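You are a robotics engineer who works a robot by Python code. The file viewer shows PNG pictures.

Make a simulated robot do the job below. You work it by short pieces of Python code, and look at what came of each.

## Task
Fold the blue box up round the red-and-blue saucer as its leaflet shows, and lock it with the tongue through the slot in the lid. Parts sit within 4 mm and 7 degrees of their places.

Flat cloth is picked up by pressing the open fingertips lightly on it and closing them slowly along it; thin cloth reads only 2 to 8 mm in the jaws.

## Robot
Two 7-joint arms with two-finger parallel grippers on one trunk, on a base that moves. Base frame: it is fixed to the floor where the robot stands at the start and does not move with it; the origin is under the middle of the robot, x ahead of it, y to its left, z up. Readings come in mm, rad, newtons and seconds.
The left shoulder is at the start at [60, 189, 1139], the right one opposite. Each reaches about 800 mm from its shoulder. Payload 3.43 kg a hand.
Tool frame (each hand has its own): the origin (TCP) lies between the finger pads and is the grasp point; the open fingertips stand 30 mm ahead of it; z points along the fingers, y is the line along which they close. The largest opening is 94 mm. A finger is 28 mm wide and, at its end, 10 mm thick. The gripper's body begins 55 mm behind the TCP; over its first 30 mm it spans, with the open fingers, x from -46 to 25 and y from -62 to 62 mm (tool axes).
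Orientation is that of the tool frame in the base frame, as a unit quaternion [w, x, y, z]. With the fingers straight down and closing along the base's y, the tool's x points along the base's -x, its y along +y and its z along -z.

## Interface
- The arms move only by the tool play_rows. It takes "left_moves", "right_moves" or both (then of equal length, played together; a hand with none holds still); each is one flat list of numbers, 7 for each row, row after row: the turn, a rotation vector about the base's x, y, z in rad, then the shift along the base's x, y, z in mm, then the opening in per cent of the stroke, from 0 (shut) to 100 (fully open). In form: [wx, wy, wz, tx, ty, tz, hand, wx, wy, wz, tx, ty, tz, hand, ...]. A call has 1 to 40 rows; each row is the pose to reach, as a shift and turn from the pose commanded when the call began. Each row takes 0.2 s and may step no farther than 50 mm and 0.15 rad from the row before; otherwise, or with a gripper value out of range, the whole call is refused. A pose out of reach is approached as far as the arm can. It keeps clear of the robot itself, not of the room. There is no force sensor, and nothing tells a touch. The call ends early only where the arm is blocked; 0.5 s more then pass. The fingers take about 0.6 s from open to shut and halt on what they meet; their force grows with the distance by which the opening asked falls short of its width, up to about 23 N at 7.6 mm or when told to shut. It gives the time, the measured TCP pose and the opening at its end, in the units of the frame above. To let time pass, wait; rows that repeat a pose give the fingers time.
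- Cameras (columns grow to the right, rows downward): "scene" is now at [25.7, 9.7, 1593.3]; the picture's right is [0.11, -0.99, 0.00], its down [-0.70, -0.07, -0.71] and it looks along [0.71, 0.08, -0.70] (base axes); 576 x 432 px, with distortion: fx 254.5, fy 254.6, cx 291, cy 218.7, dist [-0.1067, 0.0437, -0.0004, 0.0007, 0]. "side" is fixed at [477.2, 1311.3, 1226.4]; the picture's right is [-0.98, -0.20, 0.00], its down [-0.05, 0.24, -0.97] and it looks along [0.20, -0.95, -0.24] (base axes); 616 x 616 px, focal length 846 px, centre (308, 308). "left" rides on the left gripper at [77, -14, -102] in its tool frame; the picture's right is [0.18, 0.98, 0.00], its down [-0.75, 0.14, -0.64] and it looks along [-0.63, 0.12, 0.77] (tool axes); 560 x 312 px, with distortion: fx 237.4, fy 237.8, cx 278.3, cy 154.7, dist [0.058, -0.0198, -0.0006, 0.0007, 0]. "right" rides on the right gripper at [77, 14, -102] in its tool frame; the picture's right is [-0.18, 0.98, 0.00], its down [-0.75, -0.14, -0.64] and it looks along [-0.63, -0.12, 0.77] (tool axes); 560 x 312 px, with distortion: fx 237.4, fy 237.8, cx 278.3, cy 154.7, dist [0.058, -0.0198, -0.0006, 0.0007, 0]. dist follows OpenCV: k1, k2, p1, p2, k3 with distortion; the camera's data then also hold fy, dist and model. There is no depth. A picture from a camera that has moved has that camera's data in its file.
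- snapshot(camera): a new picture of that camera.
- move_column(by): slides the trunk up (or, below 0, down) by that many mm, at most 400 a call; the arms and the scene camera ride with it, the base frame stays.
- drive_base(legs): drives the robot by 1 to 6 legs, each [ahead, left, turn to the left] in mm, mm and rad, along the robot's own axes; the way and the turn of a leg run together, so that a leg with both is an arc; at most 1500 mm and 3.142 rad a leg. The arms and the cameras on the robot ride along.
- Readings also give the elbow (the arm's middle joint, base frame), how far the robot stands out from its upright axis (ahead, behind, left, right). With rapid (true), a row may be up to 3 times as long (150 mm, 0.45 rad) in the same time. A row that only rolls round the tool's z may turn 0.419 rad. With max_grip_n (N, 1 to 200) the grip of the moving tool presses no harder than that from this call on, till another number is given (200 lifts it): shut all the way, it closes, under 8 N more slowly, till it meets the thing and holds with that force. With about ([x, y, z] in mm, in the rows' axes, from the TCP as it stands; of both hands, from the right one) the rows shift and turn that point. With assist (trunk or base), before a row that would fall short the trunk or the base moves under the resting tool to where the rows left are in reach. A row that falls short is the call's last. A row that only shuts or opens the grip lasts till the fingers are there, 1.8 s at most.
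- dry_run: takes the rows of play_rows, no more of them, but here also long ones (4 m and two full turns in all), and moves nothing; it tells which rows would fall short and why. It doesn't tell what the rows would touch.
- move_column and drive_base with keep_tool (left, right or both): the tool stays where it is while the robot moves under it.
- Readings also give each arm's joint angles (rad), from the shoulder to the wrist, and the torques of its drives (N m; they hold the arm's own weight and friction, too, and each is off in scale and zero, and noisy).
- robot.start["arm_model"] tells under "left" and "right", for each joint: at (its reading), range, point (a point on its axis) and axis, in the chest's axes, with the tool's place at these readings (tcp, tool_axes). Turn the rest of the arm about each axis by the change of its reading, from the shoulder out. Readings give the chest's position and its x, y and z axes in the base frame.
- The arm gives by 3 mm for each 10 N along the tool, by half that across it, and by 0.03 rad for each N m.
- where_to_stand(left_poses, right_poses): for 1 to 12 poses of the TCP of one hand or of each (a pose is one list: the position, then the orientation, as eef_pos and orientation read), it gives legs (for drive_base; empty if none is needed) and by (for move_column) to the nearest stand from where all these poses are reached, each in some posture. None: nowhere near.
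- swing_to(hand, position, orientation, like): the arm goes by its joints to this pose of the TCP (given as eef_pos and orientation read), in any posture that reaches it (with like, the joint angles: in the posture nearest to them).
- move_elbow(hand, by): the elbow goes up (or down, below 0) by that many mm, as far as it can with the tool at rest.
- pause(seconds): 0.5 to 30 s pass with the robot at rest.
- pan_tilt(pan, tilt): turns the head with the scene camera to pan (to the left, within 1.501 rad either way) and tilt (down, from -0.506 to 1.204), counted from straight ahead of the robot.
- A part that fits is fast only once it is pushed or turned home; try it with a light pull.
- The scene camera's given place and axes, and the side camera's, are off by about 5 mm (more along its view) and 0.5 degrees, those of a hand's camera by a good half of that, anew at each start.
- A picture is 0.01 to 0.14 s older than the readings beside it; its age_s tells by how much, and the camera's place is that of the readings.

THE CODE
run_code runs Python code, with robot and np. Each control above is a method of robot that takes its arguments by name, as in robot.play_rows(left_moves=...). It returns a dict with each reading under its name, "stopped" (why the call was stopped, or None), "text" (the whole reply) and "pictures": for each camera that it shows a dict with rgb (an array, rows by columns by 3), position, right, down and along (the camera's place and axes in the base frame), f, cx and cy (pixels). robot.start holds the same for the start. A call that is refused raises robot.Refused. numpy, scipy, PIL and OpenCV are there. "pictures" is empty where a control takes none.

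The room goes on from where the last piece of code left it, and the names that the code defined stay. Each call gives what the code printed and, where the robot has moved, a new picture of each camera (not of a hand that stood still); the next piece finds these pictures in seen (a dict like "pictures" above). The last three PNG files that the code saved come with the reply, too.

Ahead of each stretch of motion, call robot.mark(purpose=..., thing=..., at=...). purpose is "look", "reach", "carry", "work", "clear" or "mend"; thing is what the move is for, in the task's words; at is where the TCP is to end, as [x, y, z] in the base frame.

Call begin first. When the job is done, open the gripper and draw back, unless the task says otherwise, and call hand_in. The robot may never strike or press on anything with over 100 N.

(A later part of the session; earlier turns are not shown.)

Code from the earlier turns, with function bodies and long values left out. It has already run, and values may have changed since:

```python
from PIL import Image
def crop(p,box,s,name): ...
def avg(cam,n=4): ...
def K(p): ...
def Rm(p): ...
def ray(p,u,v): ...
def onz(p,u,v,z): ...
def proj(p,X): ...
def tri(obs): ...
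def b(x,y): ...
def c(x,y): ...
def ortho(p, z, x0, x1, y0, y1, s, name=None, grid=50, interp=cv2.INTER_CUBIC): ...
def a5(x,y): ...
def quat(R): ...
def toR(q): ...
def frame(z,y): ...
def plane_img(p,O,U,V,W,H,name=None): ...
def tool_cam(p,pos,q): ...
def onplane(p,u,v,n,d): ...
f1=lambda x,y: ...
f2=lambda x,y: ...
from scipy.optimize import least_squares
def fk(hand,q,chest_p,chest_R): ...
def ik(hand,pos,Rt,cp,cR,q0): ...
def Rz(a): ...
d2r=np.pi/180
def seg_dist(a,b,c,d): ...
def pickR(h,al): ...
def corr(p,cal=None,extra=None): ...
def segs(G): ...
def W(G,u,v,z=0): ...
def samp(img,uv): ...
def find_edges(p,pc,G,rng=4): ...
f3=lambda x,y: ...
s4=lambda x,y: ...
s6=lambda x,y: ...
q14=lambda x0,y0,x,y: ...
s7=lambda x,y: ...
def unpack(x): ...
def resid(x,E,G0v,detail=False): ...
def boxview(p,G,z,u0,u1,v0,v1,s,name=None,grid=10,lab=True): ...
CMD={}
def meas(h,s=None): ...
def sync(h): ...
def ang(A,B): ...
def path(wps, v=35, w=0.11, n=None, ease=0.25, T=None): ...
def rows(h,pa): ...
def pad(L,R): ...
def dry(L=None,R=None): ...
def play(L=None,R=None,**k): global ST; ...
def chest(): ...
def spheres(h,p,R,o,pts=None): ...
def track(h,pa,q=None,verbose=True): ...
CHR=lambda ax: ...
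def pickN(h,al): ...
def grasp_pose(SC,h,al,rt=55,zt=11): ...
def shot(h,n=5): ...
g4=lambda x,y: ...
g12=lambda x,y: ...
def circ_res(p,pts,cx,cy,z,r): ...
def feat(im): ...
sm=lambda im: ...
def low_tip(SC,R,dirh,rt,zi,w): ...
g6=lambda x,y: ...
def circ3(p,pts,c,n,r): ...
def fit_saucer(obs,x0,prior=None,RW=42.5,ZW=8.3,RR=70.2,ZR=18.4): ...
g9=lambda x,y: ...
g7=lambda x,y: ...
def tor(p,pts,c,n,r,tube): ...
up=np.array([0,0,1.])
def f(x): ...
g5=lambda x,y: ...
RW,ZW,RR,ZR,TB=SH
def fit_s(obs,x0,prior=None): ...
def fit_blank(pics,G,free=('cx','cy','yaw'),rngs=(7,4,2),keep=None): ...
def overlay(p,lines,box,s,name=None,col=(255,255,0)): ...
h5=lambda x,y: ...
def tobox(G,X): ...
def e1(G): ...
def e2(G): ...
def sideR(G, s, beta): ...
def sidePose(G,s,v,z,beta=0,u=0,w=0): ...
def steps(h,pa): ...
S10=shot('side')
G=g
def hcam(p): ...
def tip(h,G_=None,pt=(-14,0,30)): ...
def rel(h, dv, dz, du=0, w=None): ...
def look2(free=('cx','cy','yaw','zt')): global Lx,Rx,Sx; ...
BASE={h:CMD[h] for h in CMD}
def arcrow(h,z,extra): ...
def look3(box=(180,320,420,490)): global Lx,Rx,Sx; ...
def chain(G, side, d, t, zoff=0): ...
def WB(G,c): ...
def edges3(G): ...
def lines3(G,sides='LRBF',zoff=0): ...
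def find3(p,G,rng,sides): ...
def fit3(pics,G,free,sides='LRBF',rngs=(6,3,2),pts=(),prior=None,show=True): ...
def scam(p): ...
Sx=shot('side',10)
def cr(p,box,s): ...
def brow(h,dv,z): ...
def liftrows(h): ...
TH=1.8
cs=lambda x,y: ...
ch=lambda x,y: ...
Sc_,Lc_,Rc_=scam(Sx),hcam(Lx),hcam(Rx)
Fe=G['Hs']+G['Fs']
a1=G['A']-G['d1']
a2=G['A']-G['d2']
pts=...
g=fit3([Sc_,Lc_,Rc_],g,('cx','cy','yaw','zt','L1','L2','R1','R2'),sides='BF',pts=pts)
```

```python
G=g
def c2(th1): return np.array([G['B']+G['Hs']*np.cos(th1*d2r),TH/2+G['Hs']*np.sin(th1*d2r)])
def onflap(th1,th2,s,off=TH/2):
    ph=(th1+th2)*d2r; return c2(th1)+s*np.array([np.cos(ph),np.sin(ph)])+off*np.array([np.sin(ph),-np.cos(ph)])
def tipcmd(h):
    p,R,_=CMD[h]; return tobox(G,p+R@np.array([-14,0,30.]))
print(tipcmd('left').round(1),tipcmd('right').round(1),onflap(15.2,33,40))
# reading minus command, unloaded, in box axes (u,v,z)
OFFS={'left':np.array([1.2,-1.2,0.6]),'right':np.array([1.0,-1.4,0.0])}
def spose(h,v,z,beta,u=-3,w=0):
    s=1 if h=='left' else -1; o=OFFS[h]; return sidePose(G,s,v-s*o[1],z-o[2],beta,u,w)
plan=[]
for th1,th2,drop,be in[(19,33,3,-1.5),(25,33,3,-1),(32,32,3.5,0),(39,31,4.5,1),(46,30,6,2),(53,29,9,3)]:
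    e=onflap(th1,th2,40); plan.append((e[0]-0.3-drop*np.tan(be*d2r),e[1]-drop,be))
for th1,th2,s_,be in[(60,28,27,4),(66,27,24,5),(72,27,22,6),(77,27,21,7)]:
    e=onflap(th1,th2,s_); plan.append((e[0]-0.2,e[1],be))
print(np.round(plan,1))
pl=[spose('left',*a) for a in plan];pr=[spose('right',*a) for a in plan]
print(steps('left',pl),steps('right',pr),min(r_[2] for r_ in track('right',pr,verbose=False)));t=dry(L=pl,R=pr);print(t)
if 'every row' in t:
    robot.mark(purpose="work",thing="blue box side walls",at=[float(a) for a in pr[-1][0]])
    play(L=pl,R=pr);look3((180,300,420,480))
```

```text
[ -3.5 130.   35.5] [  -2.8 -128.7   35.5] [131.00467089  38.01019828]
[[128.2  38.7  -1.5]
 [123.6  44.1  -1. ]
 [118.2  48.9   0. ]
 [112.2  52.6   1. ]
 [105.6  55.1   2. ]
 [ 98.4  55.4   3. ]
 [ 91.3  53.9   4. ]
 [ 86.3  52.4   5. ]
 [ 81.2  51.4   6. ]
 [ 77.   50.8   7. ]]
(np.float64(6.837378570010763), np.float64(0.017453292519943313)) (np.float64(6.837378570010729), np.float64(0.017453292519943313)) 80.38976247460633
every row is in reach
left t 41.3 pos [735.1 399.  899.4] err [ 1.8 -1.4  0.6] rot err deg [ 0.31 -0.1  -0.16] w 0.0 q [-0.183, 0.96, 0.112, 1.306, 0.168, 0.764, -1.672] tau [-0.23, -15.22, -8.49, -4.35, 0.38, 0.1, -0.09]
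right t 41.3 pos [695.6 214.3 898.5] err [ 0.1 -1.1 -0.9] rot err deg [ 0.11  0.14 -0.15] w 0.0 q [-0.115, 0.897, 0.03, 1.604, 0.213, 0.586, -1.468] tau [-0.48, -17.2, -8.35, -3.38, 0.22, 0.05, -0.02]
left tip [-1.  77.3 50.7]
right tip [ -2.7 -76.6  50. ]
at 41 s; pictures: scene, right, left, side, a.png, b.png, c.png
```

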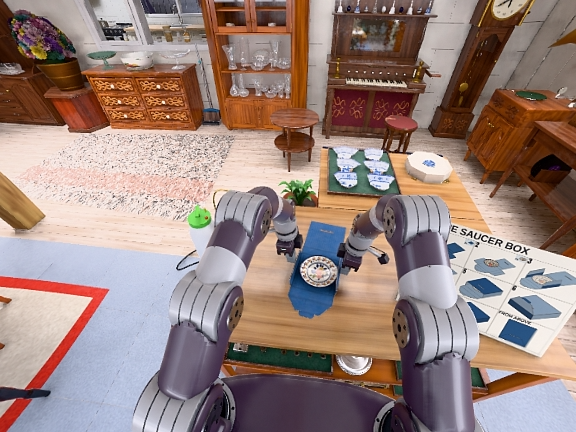

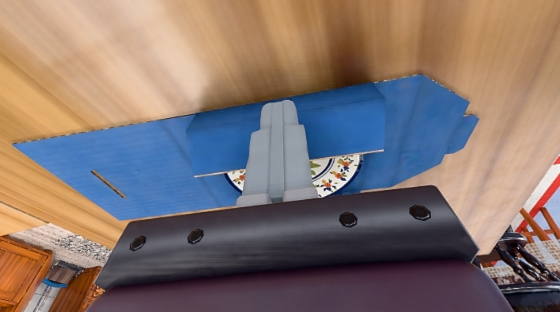

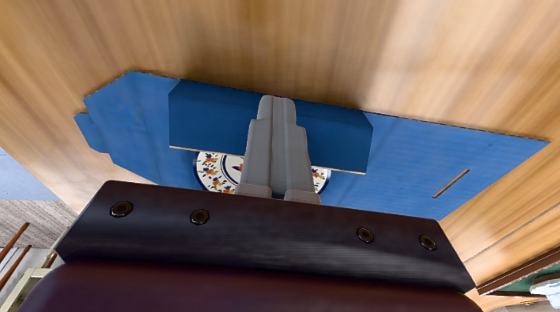

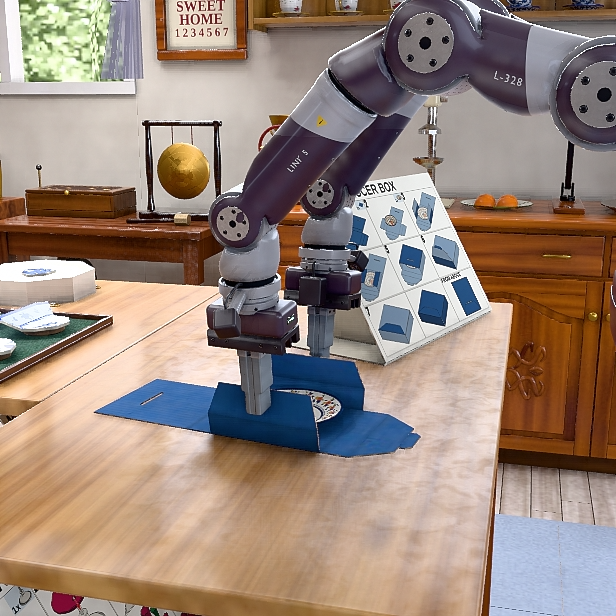

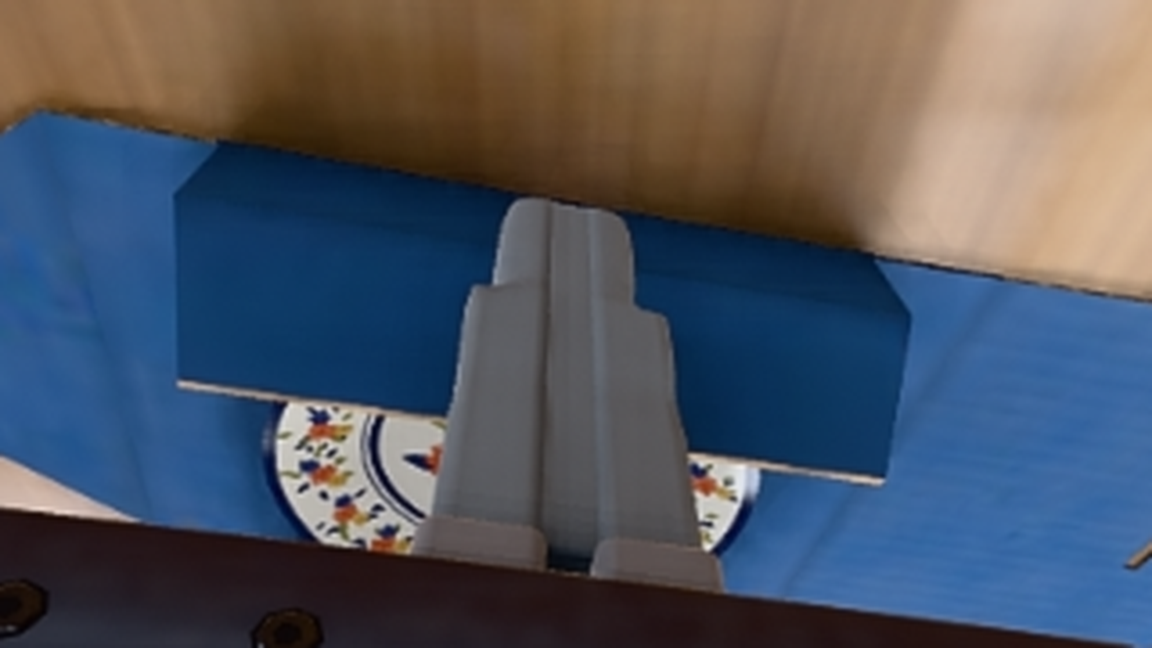

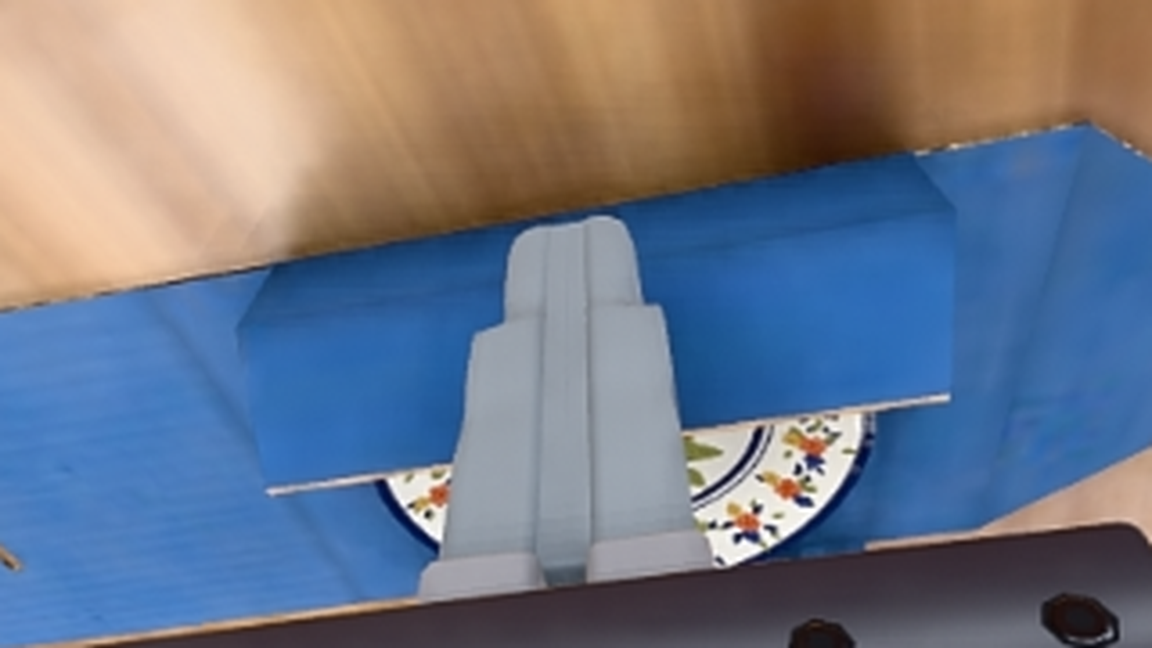

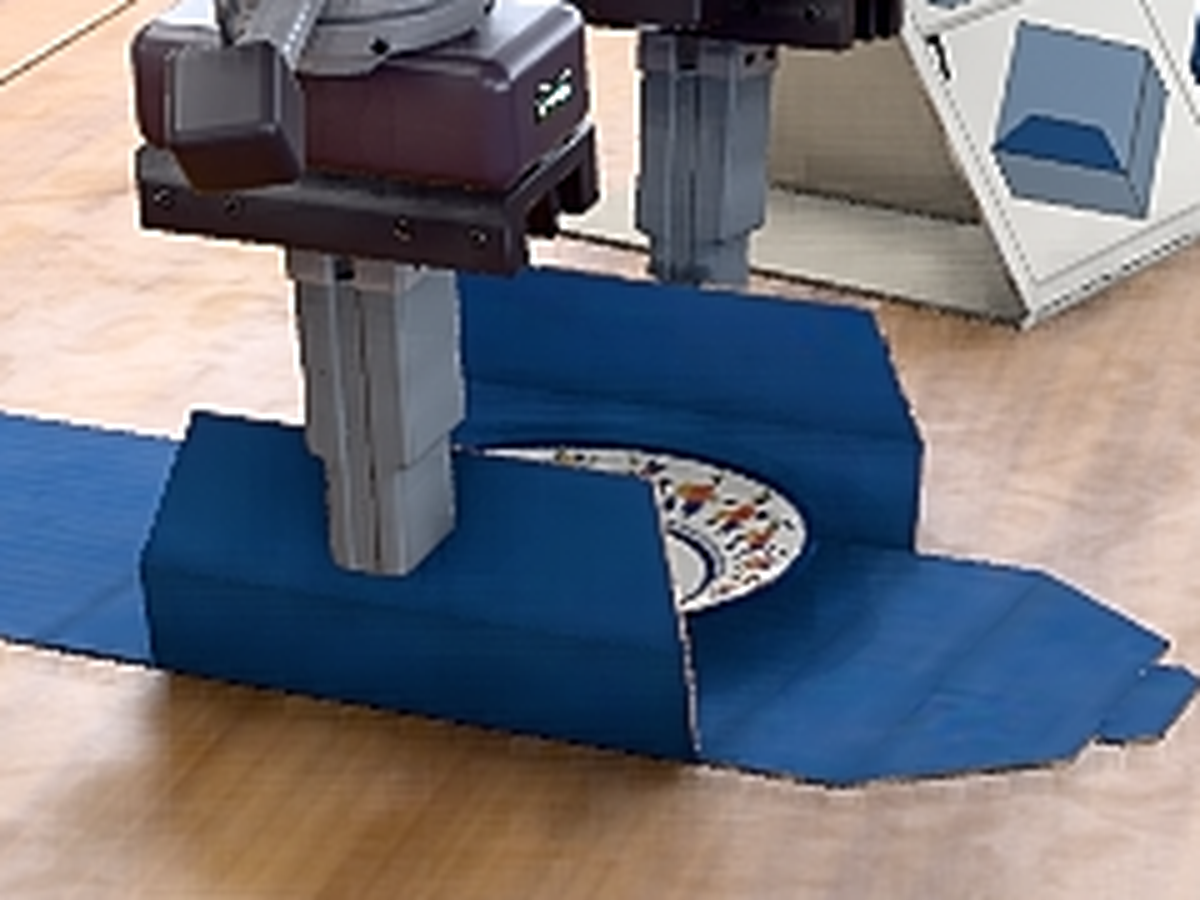

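```python
cs=lambda x,y:(180+x/5-.5,300+y/5-.5)
Sc_,Lc_,Rc_=scam(Sx),hcam(Lx),hcam(Rx); H_=G['Hs']
pts=[(Sc_,'L',(Fe,a2),cs(193,412)),(Sc_,'L',(Fe,-a2),cs(652,483)),(Sc_,'L',(H_,-a1),cs(687,645)),(Sc_,'L',(H_,a1),cs(141,563)),
(Sc_,'R',(Fe,-a2),cs(872,311)),(Sc_,'R',(H_,-a1),cs(922,442)),
(Lc_,'L',(Fe,-a2),ch(177,384)),(Lc_,'L',(Fe,a2),ch(884,482)),(Lc_,'L',(H_,-a1),ch(174,197)),(Lc_,'L',(H_,a1),ch(911,316)),
(Rc_,'R',(Fe,a2),ch(266,491)),(Rc_,'R',(Fe,-a2),ch(950,398)),(Rc_,'R',(H_,a1),ch(236,330)),(Rc_,'R',(H_,-a1),ch(957,207))]
g=dict(G,L1=77,L2=27,R1=77,R2=27)
g=fit3([Sc_,Lc_,Rc_],g,('cx','cy','yaw','zt','L1','L2','R1','R2'),sides='BF',pts=pts)
for p,sd_,m,uv in pts: print(p['hand'],sd_,(proj(p,WB(g,[chain(g,sd_,*m)]))[0]-uv).round(1),end='; ')
rimL=[ch(*a) for a in [(277,402),(262,450),(275,505),(303,542),(760,475),(750,515),(718,552)]]
rimR=[ch(*a) for a in [(377,480),(395,515),(437,550),(876,420),(868,470),(835,520),(780,553)]]
rimS=[cs(*a) for a in [(560,441),(680,450),(760,478),(812,535),(785,578),(720,607)]]
xs,fs=fit_s([(Lc_,None,rimL),(Rc_,None,rimR),(Sc_,None,rimS)],[717,298,822.5,0,0],prior=[20,20,0.3,.01,.01]);print('\nsaucer',tobox(g,xs[:3]).round(1),np.sqrt((fs**2).mean()).round(2))
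overlay(Sc_,lines3(g),(180,300,420,480),5,'a.png');
```

```text
{'cx': (716.8, 0.1), 'cy': (306.0, 0.1), 'yaw': (-0.2058, 0.0), 'zt': (820.4, 0.1), 'L1': (78.2, 0.6), 'L2': (22.9, 1.4), 'R1': (77.4, 0.5), 'R2': (25.0, 1.2)} [127, 105, 118] rms 0.8
side L [ 0.4 -0.6]; side L [ 0.1 -1.4]; side L [-0.2  1.5]; side L [0.1 0. ]; side R [ 0.2 -1. ]; side R [0.5 0.1]; left L [-1.6 -0.5]; left L [-2.9 -0.1]; left L [-1.3 -0.4]; left L [-2.1  0.6]; right R [0.6 0.5]; right R [-0.1 -0.7]; right R [-0.  -0.3]; right R [-0.7  0.2]; 
saucer [ 1.7 -6.2  1.6] 0.71
at 41 s; pictures: a.png
```

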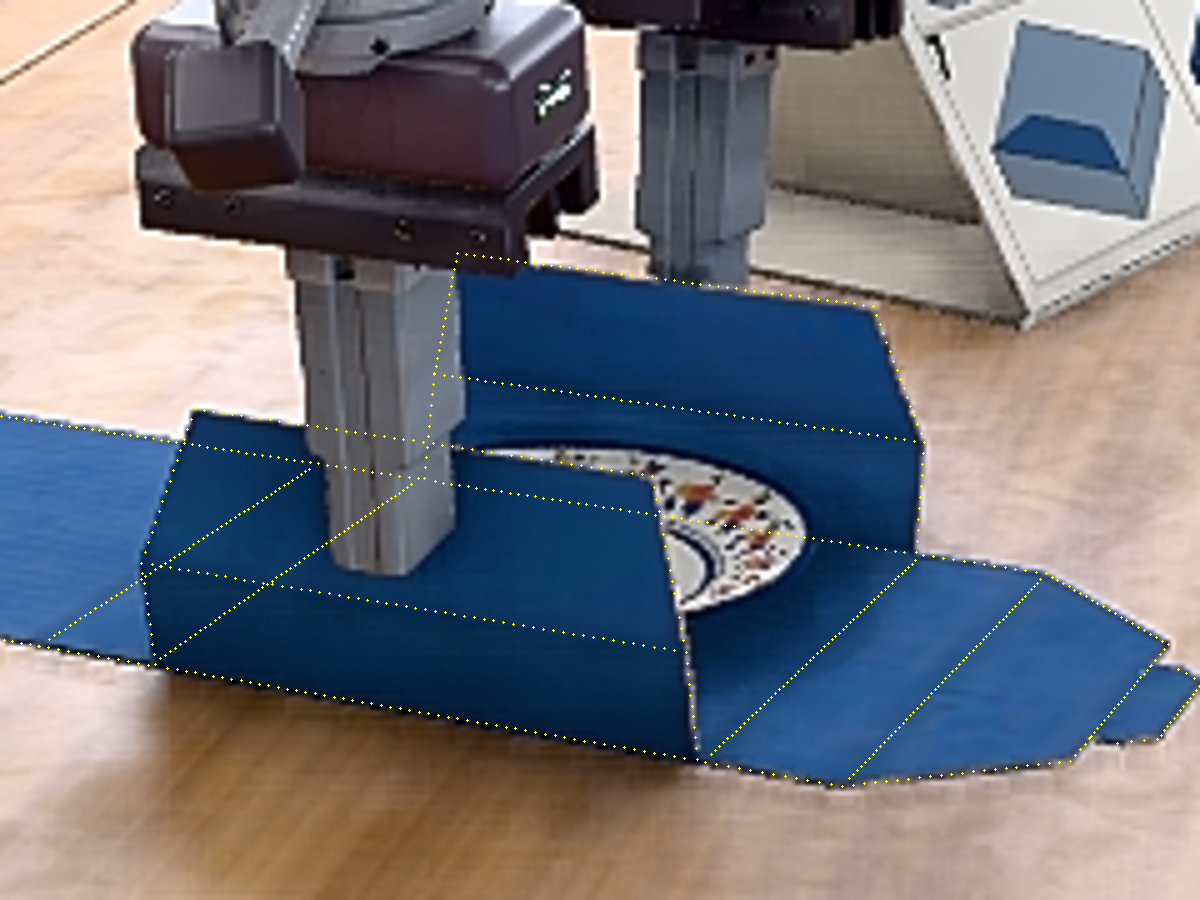

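```python
G=g
plan=[(*onflap(th1,24,21),be) for th1,be in[(83,8),(89,9),(94,10),(98,11),(101,11.5),(103,12)]]
pl=[spose('left',*a) for a in plan];pr=[spose('right',*a) for a in plan]
t=dry(L=pl,R=pr);print(t,np.round(plan[-1],1))
if 'every row' in t:
    play(L=pl,R=pr);look3((180,300,420,480))
```

```text
every row is in reach [55.9 47.5 12. ]
left t 43.0 pos [730.6 380.4 893.7] err [ 0.9 -1.6 -0.1] rot err deg [ 0.24 -0.12  0.05] w 0.0 q [-0.185, 0.977, 0.119, 1.292, 0.297, 0.77, -1.765] tau [-0.77, -15.89, -8.49, -4.12, 0.64, 0.03, -0.1]
right t 43.0 pos [698.4 232.7 894.3] err [-0.3 -1.  -0.1] rot err deg [0.19 0.31 0.15] w 0.0 q [-0.115, 0.906, 0.047, 1.593, 0.382, 0.572, -1.611] tau [-1.14, -16.65, -8.83, -4.13, 0.3, 0.07, 0.03]
left tip [-1.7 55.9 46.7]
right tip [ -3.3 -55.5  47.5]
at 43 s; pictures: scene, right, left, side, a.png, b.png, c.png
```

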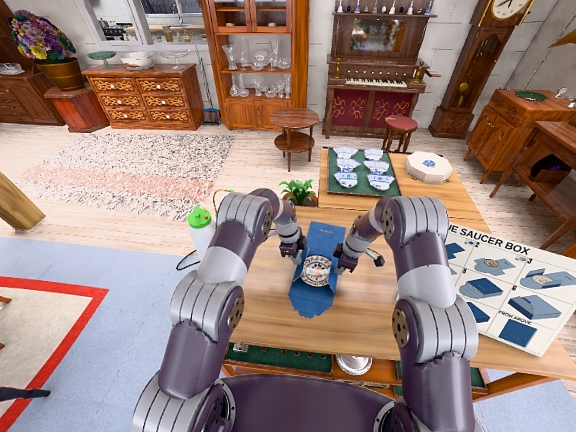

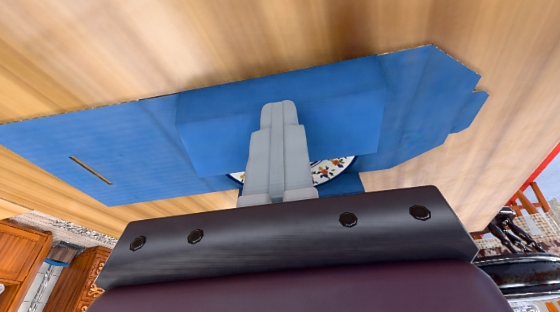

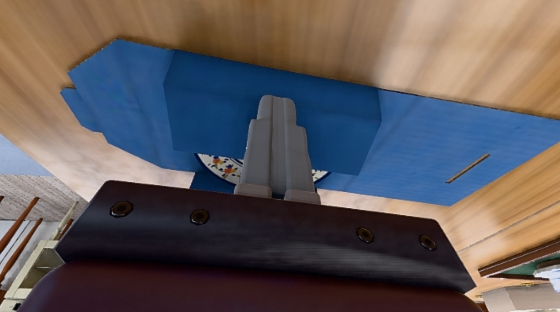

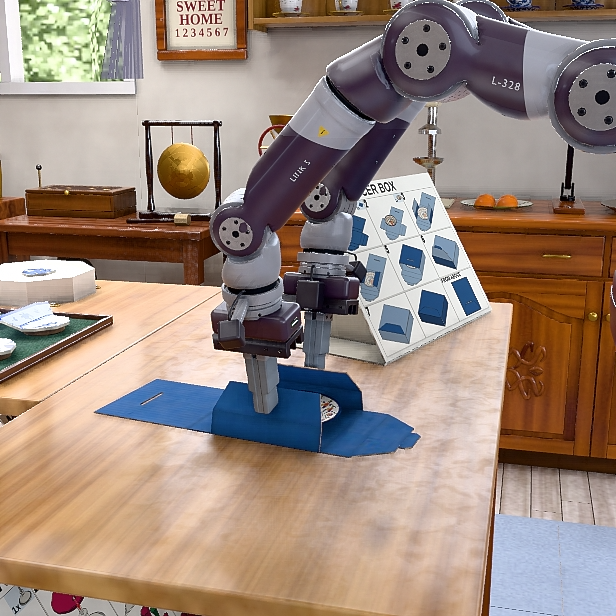

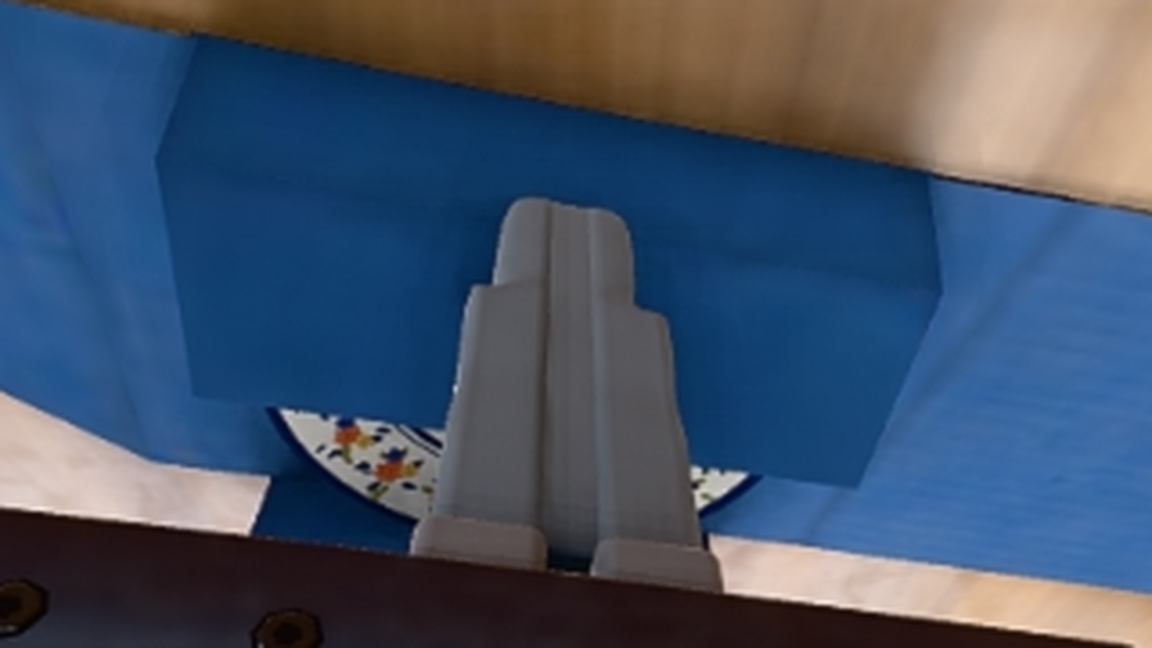

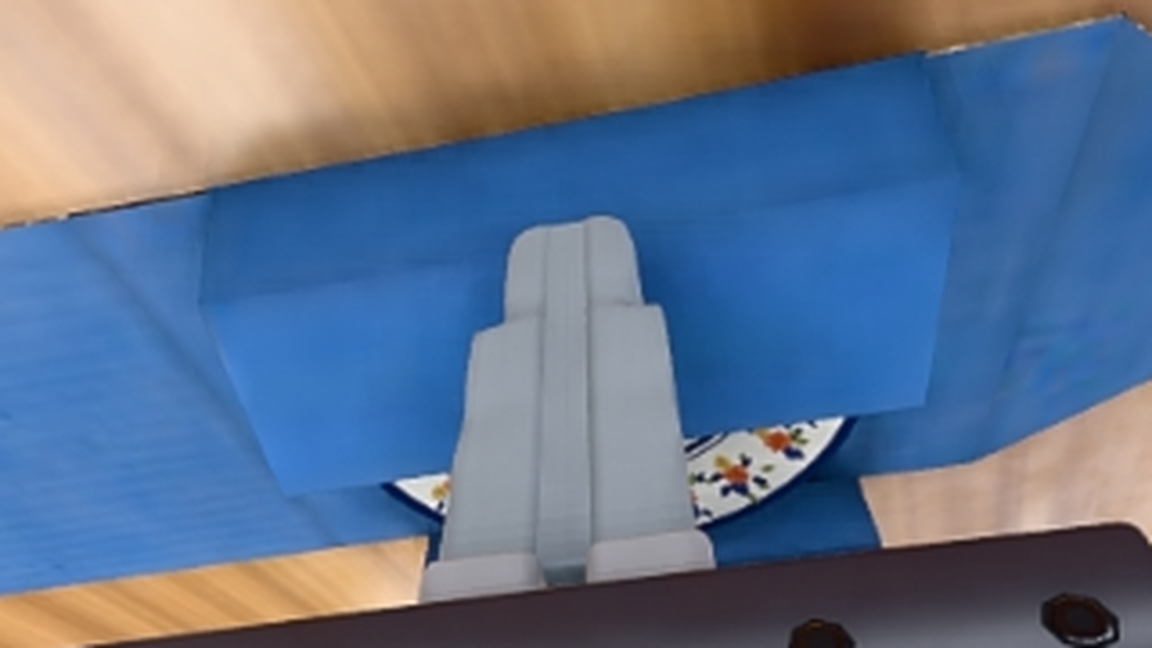

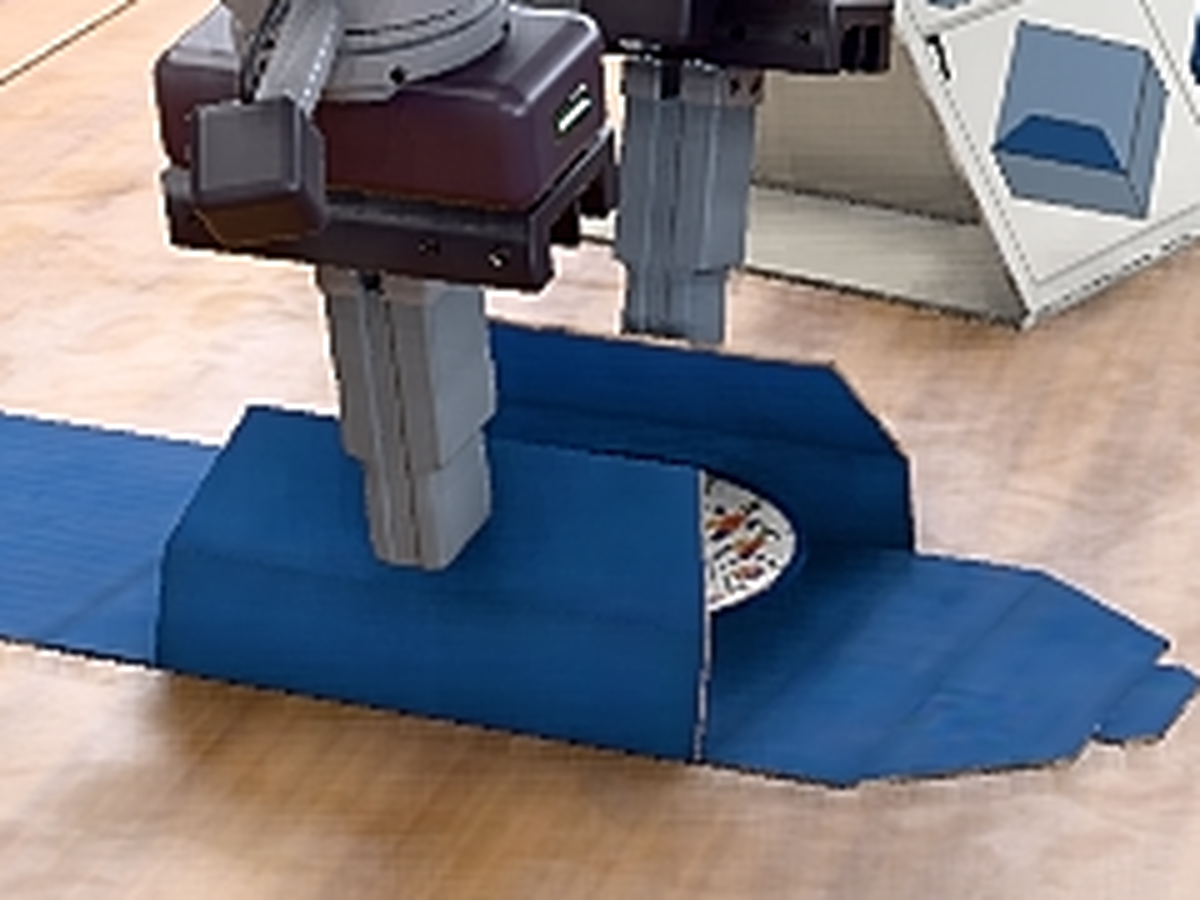

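```python
def shifted(p,d):
    q=dict(p);q['position']=np.array(p['position'])+d;return q
def fit4(pics,G,free,sides='BF',pts=(),rngs=(5,2.5),prior=None,sauc=None,show=True,sig=0.7):
    # as fit3, but each hand picture may be off by its reading's noise; sauc: [(picture, rim pixels)]
    G=dict(G);G.setdefault('su',2);G.setdefault('sv',-4);free=tuple(free)+(('su','sv') if sauc else ());nf=len(free)
    x00=np.array([G[k] for k in free],float);x=np.r_[x00,np.zeros(3*len(pics))];idx={id(p):i for i,p in enumerate(pics)}
    sg=np.repeat([0.25 if p['hand']=='side' else (1.5 if p['hand']=='scene' else sig) for p in pics],3)
    for rng in rngs:
        E=[find3(shifted(p,x[nf+3*i:nf+3*i+3]),G,rng,sides) for i,p in enumerate(pics)]
        def f(x):
            g=dict(G);g.update(zip(free,x));o=[];ps=[shifted(p,x[nf+3*i:nf+3*i+3]) for i,p in enumerate(pics)]
            for p,e in zip(ps,E):
                if e: o.append(0.5*((proj(p,WB(g,[chain(g,s,*m,zo) for s,m,zo,_,_ in e]))-np.array([a[3] for a in e]))*np.array([a[4] for a in e])).sum(1))
            for p,sd_,m,uv in pts: o.append(proj(ps[idx[id(p)]],WB(g,[chain(g,sd_,*m)]))[0]-uv)
            for p,rim in(sauc or []): o.append(tor(ps[idx[id(p)]],rim,W(g,g['su'],g['sv'],TH+ZR),up,RR,TB))
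            o.append((x[:nf]-x00)/np.array([(prior or {}).get(k,0.3 if k=='yaw' else 50) for k in free])*0.6);o.append(x[nf:]/sg*0.6)
            return np.concatenate(o)
        s=least_squares(f,x,loss='soft_l1',f_scale=1.0,x_scale='jac');x=s.x;G.update(zip(free,x))
    if show:
        sd=np.sqrt(np.diag(np.linalg.pinv(s.jac.T@s.jac)))*0.6
        print(' '.join('%s=%.*f±%.*f'%(k,4 if k=='yaw' else 1,G[k],3 if k=='yaw' else 1,e) for k,e in zip(free,sd)),[len(e) for e in E],'rms',np.sqrt((s.fun**2).mean()).round(2),'shifts',x[nf:].round(1))
        ps=[shifted(p,x[nf+3*i:nf+3*i+3]) for i,p in enumerate(pics)]
        print('point residuals',[tuple((proj(ps[idx[id(p)]],WB(G,[chain(G,sd_,*m)]))[0]-uv).round(1).tolist()) for p,sd_,m,uv in pts])
    global SHIFT; SHIFT={p['hand']:x[nf+3*i:nf+3*i+3] for i,p in enumerate(pics)}
    return G
Sc_,Lc_,Rc_=scam(Sx),hcam(Lx),hcam(Rx); O=-TH/2
pts=[(Sc_,'L',(Fe,a2,O),cs(248,407)),(Sc_,'L',(Fe,-a2,O),cs(701,469)),(Sc_,'L',(H_,-a1,O),cs(706,628)),(Sc_,'L',(H_,a1,O),cs(164,548)),
(Sc_,'R',(Fe,-a2,O),cs(835,362)),(Sc_,'R',(H_,-a1),cs(909,458)),
(Lc_,'L',(Fe,-a2,O),ch(193,397)),(Lc_,'L',(Fe,a2,O),ch(858,487)),(Lc_,'L',(H_,-a1,O),ch(157,159)),(Lc_,'L',(H_,a1,O),ch(943,292)),
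(Rc_,'R',(Fe,a2,O),ch(286,496)),(Rc_,'R',(Fe,-a2,O),ch(924,406)),(Rc_,'R',(H_,a1,O),ch(199,305)),(Rc_,'R',(H_,-a1,O),ch(958,175))]
rimL=[ch(*a) for a in [(267,410),(310,462),(360,500),(410,524),(757,480),(712,516)]]
rimR=[ch(*a) for a in [(385,487),(437,523),(857,420),(815,468),(760,505),(705,528)]]
rimS=[cs(*a) for a in [(725,470),(775,500),(803,545),(780,585),(725,610)]]
g=fit4([Sc_,Lc_,Rc_],dict(G,L1=103,L2=24,R1=103,R2=24),('cx','cy','yaw','zt','L1','L2','R1','R2'),pts=pts,sauc=[(Lc_,rimL),(Rc_,rimR),(Sc_,rimS)])
```

```text
cx=717.0±0.3 cy=306.1±0.6 yaw=-0.2060±0.001 zt=820.4±0.3 L1=101.7±0.7 L2=25.4±1.5 R1=100.7±0.8 R2=27.4±1.6 su=2.2±0.4 sv=-0.1±0.7 [130, 139, 139] rms 0.28 shifts [ 0.   0.1 -0.1 -0.2  0.4  0.3 -0.1 -1.   0.5]
point residuals [(0.5, -1.1), (-0.5, -0.5), (-0.3, 1.4), (0.0, -0.1), (-0.1, -0.3), (-0.1, -0.5), (-0.1, 0.5), (-0.7, 1.1), (-0.8, -0.7), (-0.1, -0.1), (0.8, 0.5), (0.4, 0.1), (0.8, 0.0), (1.2, -0.6)]
at 43 s; pictures: none, as the robot has not moved
```

```python
G=g;Gload=dict(g)
plan=[(59,49.5,12),(65,53,12),(71,56,12),(75,58,12),(76.5,59,12)]
pl=[spose('left',*a) for a in plan];pr=[spose('right',*a) for a in plan]
robot.mark(purpose="reach",thing="blue box side flaps",at=[float(a) for a in pr[-1][0]])
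play(L=pl,R=pr);look3((180,300,420,480))
```

```text
left t 44.4 pos [735.6 401.1 905.1] err [ 1.6 -1.1 -0.1] rot err deg [ 0.16 -0.02  0.13] w 0.0 q [-0.143, 0.955, 0.115, 1.297, 0.29, 0.798, -1.796] tau [0.11, -15.49, -8.63, -4.84, 0.27, 0.14, -0.04]
right t 44.4 pos [694.8 211.3 905.2] err [ 0.2 -2.4 -0.6] rot err deg [0.26 0.22 0.16] w 0.0 q [-0.072, 0.866, 0.051, 1.623, 0.379, 0.586, -1.649] tau [0.12, -16.54, -8.25, -3.31, 0.09, 0.17, 0.02]
left tip [-1.2 77.  58.2]
right tip [ -2.5 -77.3  58.5]
at 44 s; pictures: scene, right, left, side, a.png, b.png, c.png
```

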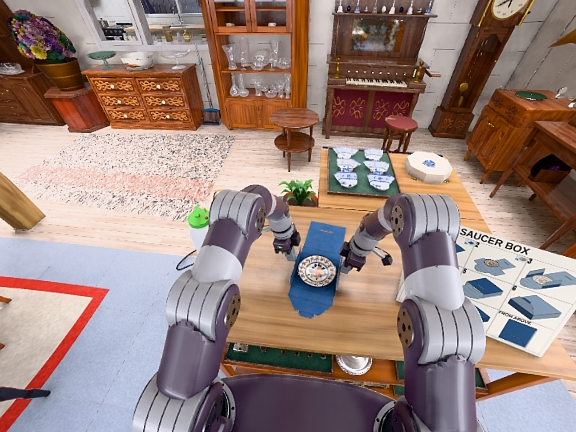

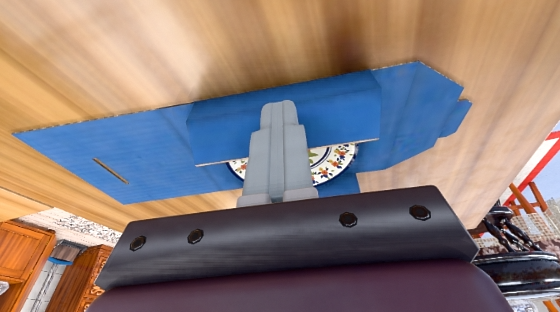

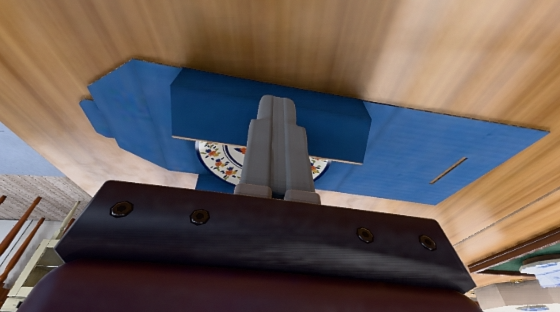

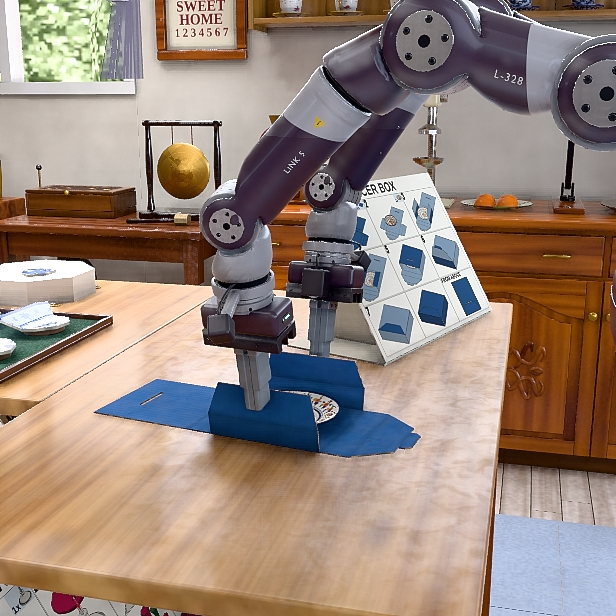

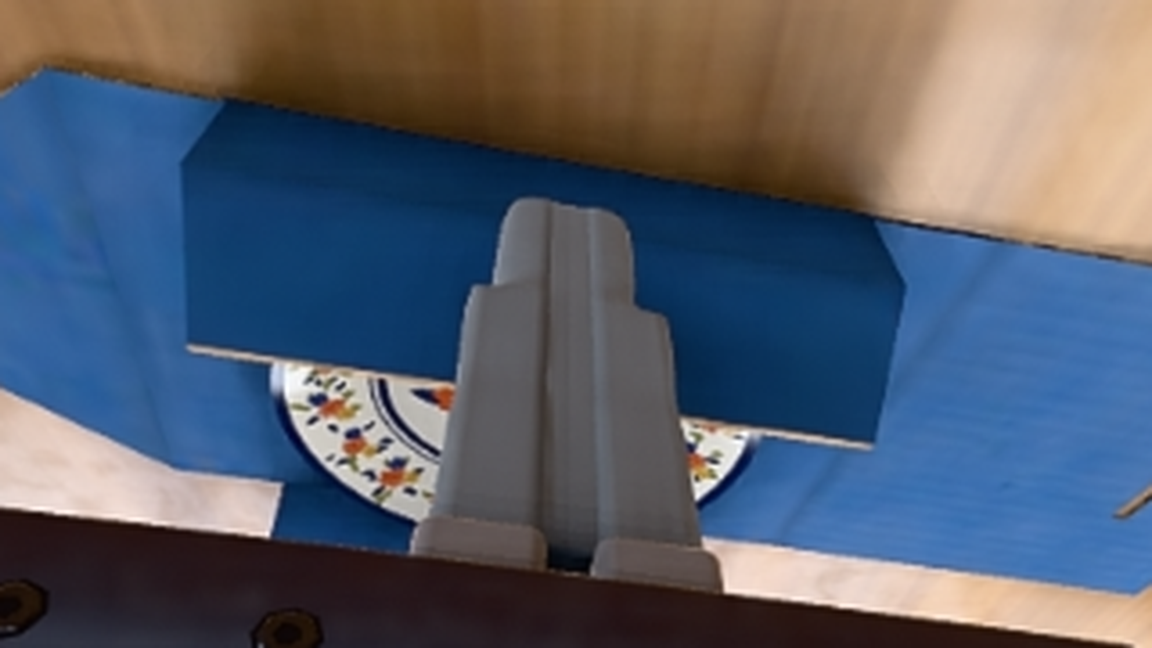

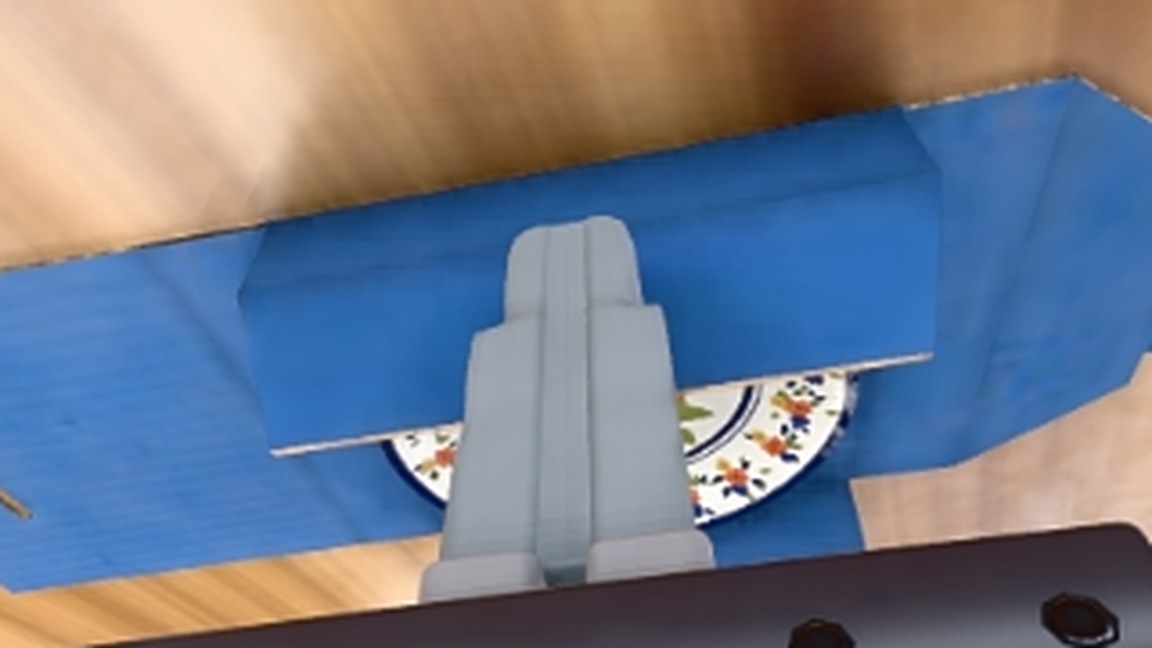

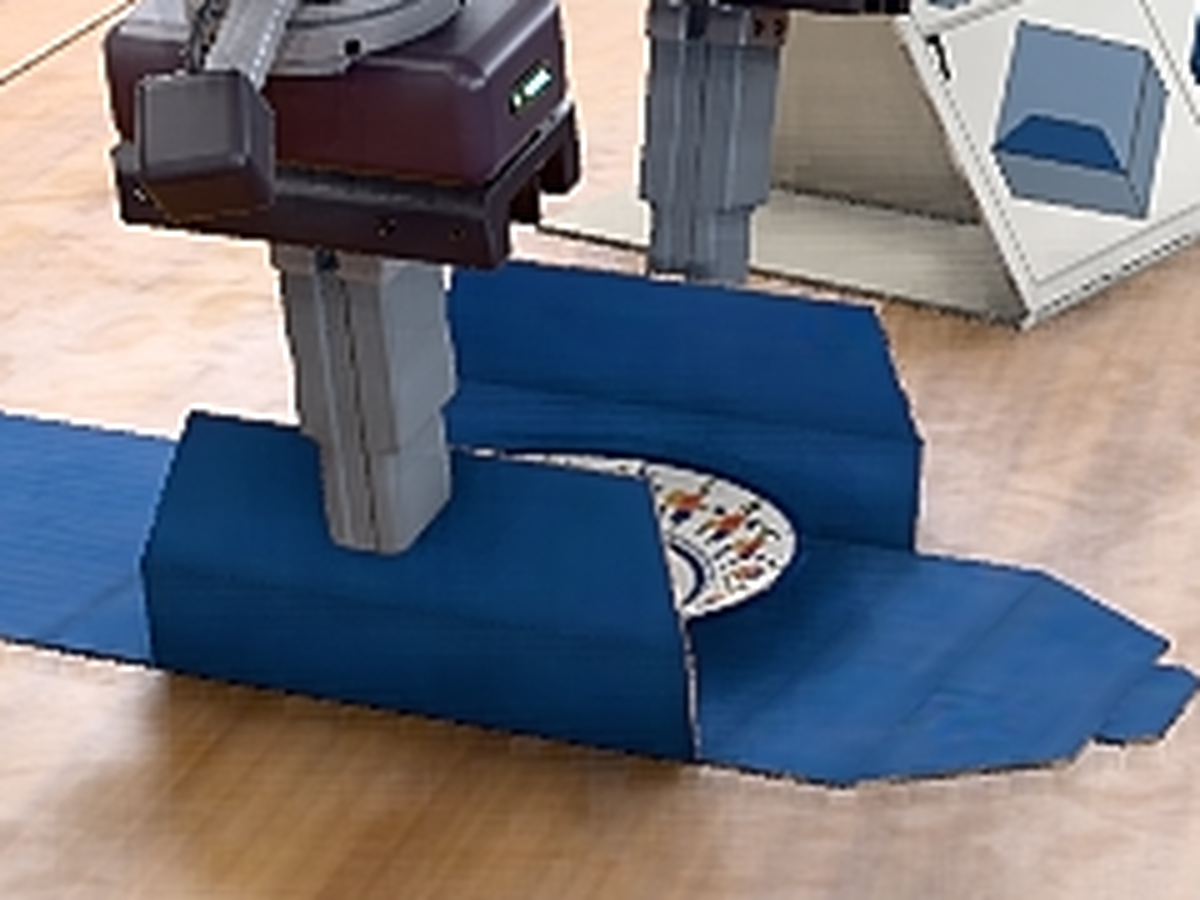

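```python
Sc_,Lc_,Rc_=scam(Sx),hcam(Lx),hcam(Rx)
pts=[(Sc_,'L',(Fe,a2,O),cs(190,412)),(Sc_,'L',(Fe,-a2,O),cs(646,480)),(Sc_,'L',(H_,-a1,O),cs(688,645)),(Sc_,'L',(H_,a1,O),cs(143,563)),
(Sc_,'R',(Fe,-a2),cs(874,309)),(Sc_,'R',(H_,-a1),cs(922,441)),
(Lc_,'L',(Fe,-a2),ch(187,349)),(Lc_,'L',(Fe,a2),ch(873,446)),(Lc_,'L',(H_,-a1,O),ch(181,163)),(Lc_,'L',(H_,a1,O),ch(906,286)),
(Rc_,'R',(Fe,a2),ch(270,453)),(Rc_,'R',(Fe,-a2),ch(932,356)),(Rc_,'R',(H_,a1,O),ch(238,295)),(Rc_,'R',(H_,-a1,O),ch(941,171))]
rimL=[ch(*a) for a in [(270,370),(280,420),(325,480),(400,522),(760,437),(738,480),(700,510)]]
rimR=[ch(*a) for a in [(380,443),(405,483),(440,508),(860,385),(830,450),(770,503),(705,525)]]
rimS=[cs(*a) for a in [(570,449),(680,458),(760,488),(802,545),(775,588),(710,615)]]
g=fit4([Sc_,Lc_,Rc_],dict(G,L1=80,L2=18,R1=80,R2=18),('cx','cy','yaw','zt','L1','L2','R1','R2'),pts=pts,sauc=[(Lc_,rimL),(Rc_,rimR),(Sc_,rimS)])
for h,k in(('left','L'),('right','R')):
    t_=tip(h,g);ph=(g[k+'1']+g[k+'2'])*d2r;d=np.array([abs(t_[1]),t_[2]])-c2(g[k+'1']);print(h,'s',d@[np.cos(ph),np.sin(ph)],'gap',d@[np.sin(ph),-np.cos(ph)]-TH/2)
```

```text
cx=717.0±0.3 cy=305.6±0.5 yaw=-0.2046±0.001 zt=820.2±0.3 L1=80.5±0.6 L2=15.8±1.3 R1=80.0±0.7 R2=18.4±1.6 su=1.8±0.3 sv=-0.1±0.7 [126, 147, 147] rms 0.28 shifts [-0.1  0.  -0.1 -0.2 -0.7 -0.2  0.7  0.3  1.1]
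point residuals [(-0.3, -0.5), (0.2, -0.7), (-0.3, 1.3), (-0.2, -0.1), (0.1, -1.4), (0.0, 0.4), (-0.6, -0.8), (-0.7, 0.3), (-0.2, -0.2), (-0.8, 0.2), (2.1, 0.1), (0.3, -0.4), (0.8, -0.4), (-0.0, -0.1)]
left s 27.87710194909153 gap 0.061689906840925346
right s 28.23890290157525 gap 0.1462177856234329
at 44 s; pictures: none, as the robot has not moved
```

```python
G=g;Grel1=dict(g)
plan=[(83,58.5,12),(90,57.5,12),(94,57,12)]
pl=[spose('left',*a) for a in plan];pr=[spose('right',*a) for a in plan]
print(min(r_[2] for r_ in track('right',pr,verbose=False)))
robot.mark(purpose="look",thing="blue box side walls",at=[float(a) for a in pr[-1][0]])
play(L=pl,R=pr);look3((180,300,420,480))
```

```text
77.99820114387214
left t 45.5 pos [738.7 416.7 904.4] err [ 1.2 -2.2  1.4] rot err deg [ 0.16 -0.02  0.05] w 0.0 q [-0.108, 0.96, 0.119, 1.292, 0.288, 0.801, -1.829] tau [0.41, -16.17, -8.61, -4.12, 0.26, 0.08, -0.11]
right t 45.5 pos [690.3 194.6 902.9] err [-0.9 -1.4 -0.7] rot err deg [0.33 0.13 0.07] w 0.0 q [-0.033, 0.859, 0.061, 1.634, 0.387, 0.581, -1.698] tau [0.35, -16.4, -8.41, -3.54, 0.03, 0.23, 0.03]
left tip [-1.3 93.4 57.7]
right tip [ -3.7 -94.   56.4]
at 45 s; pictures: scene, right, left, side, a.png, b.png, c.png
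```

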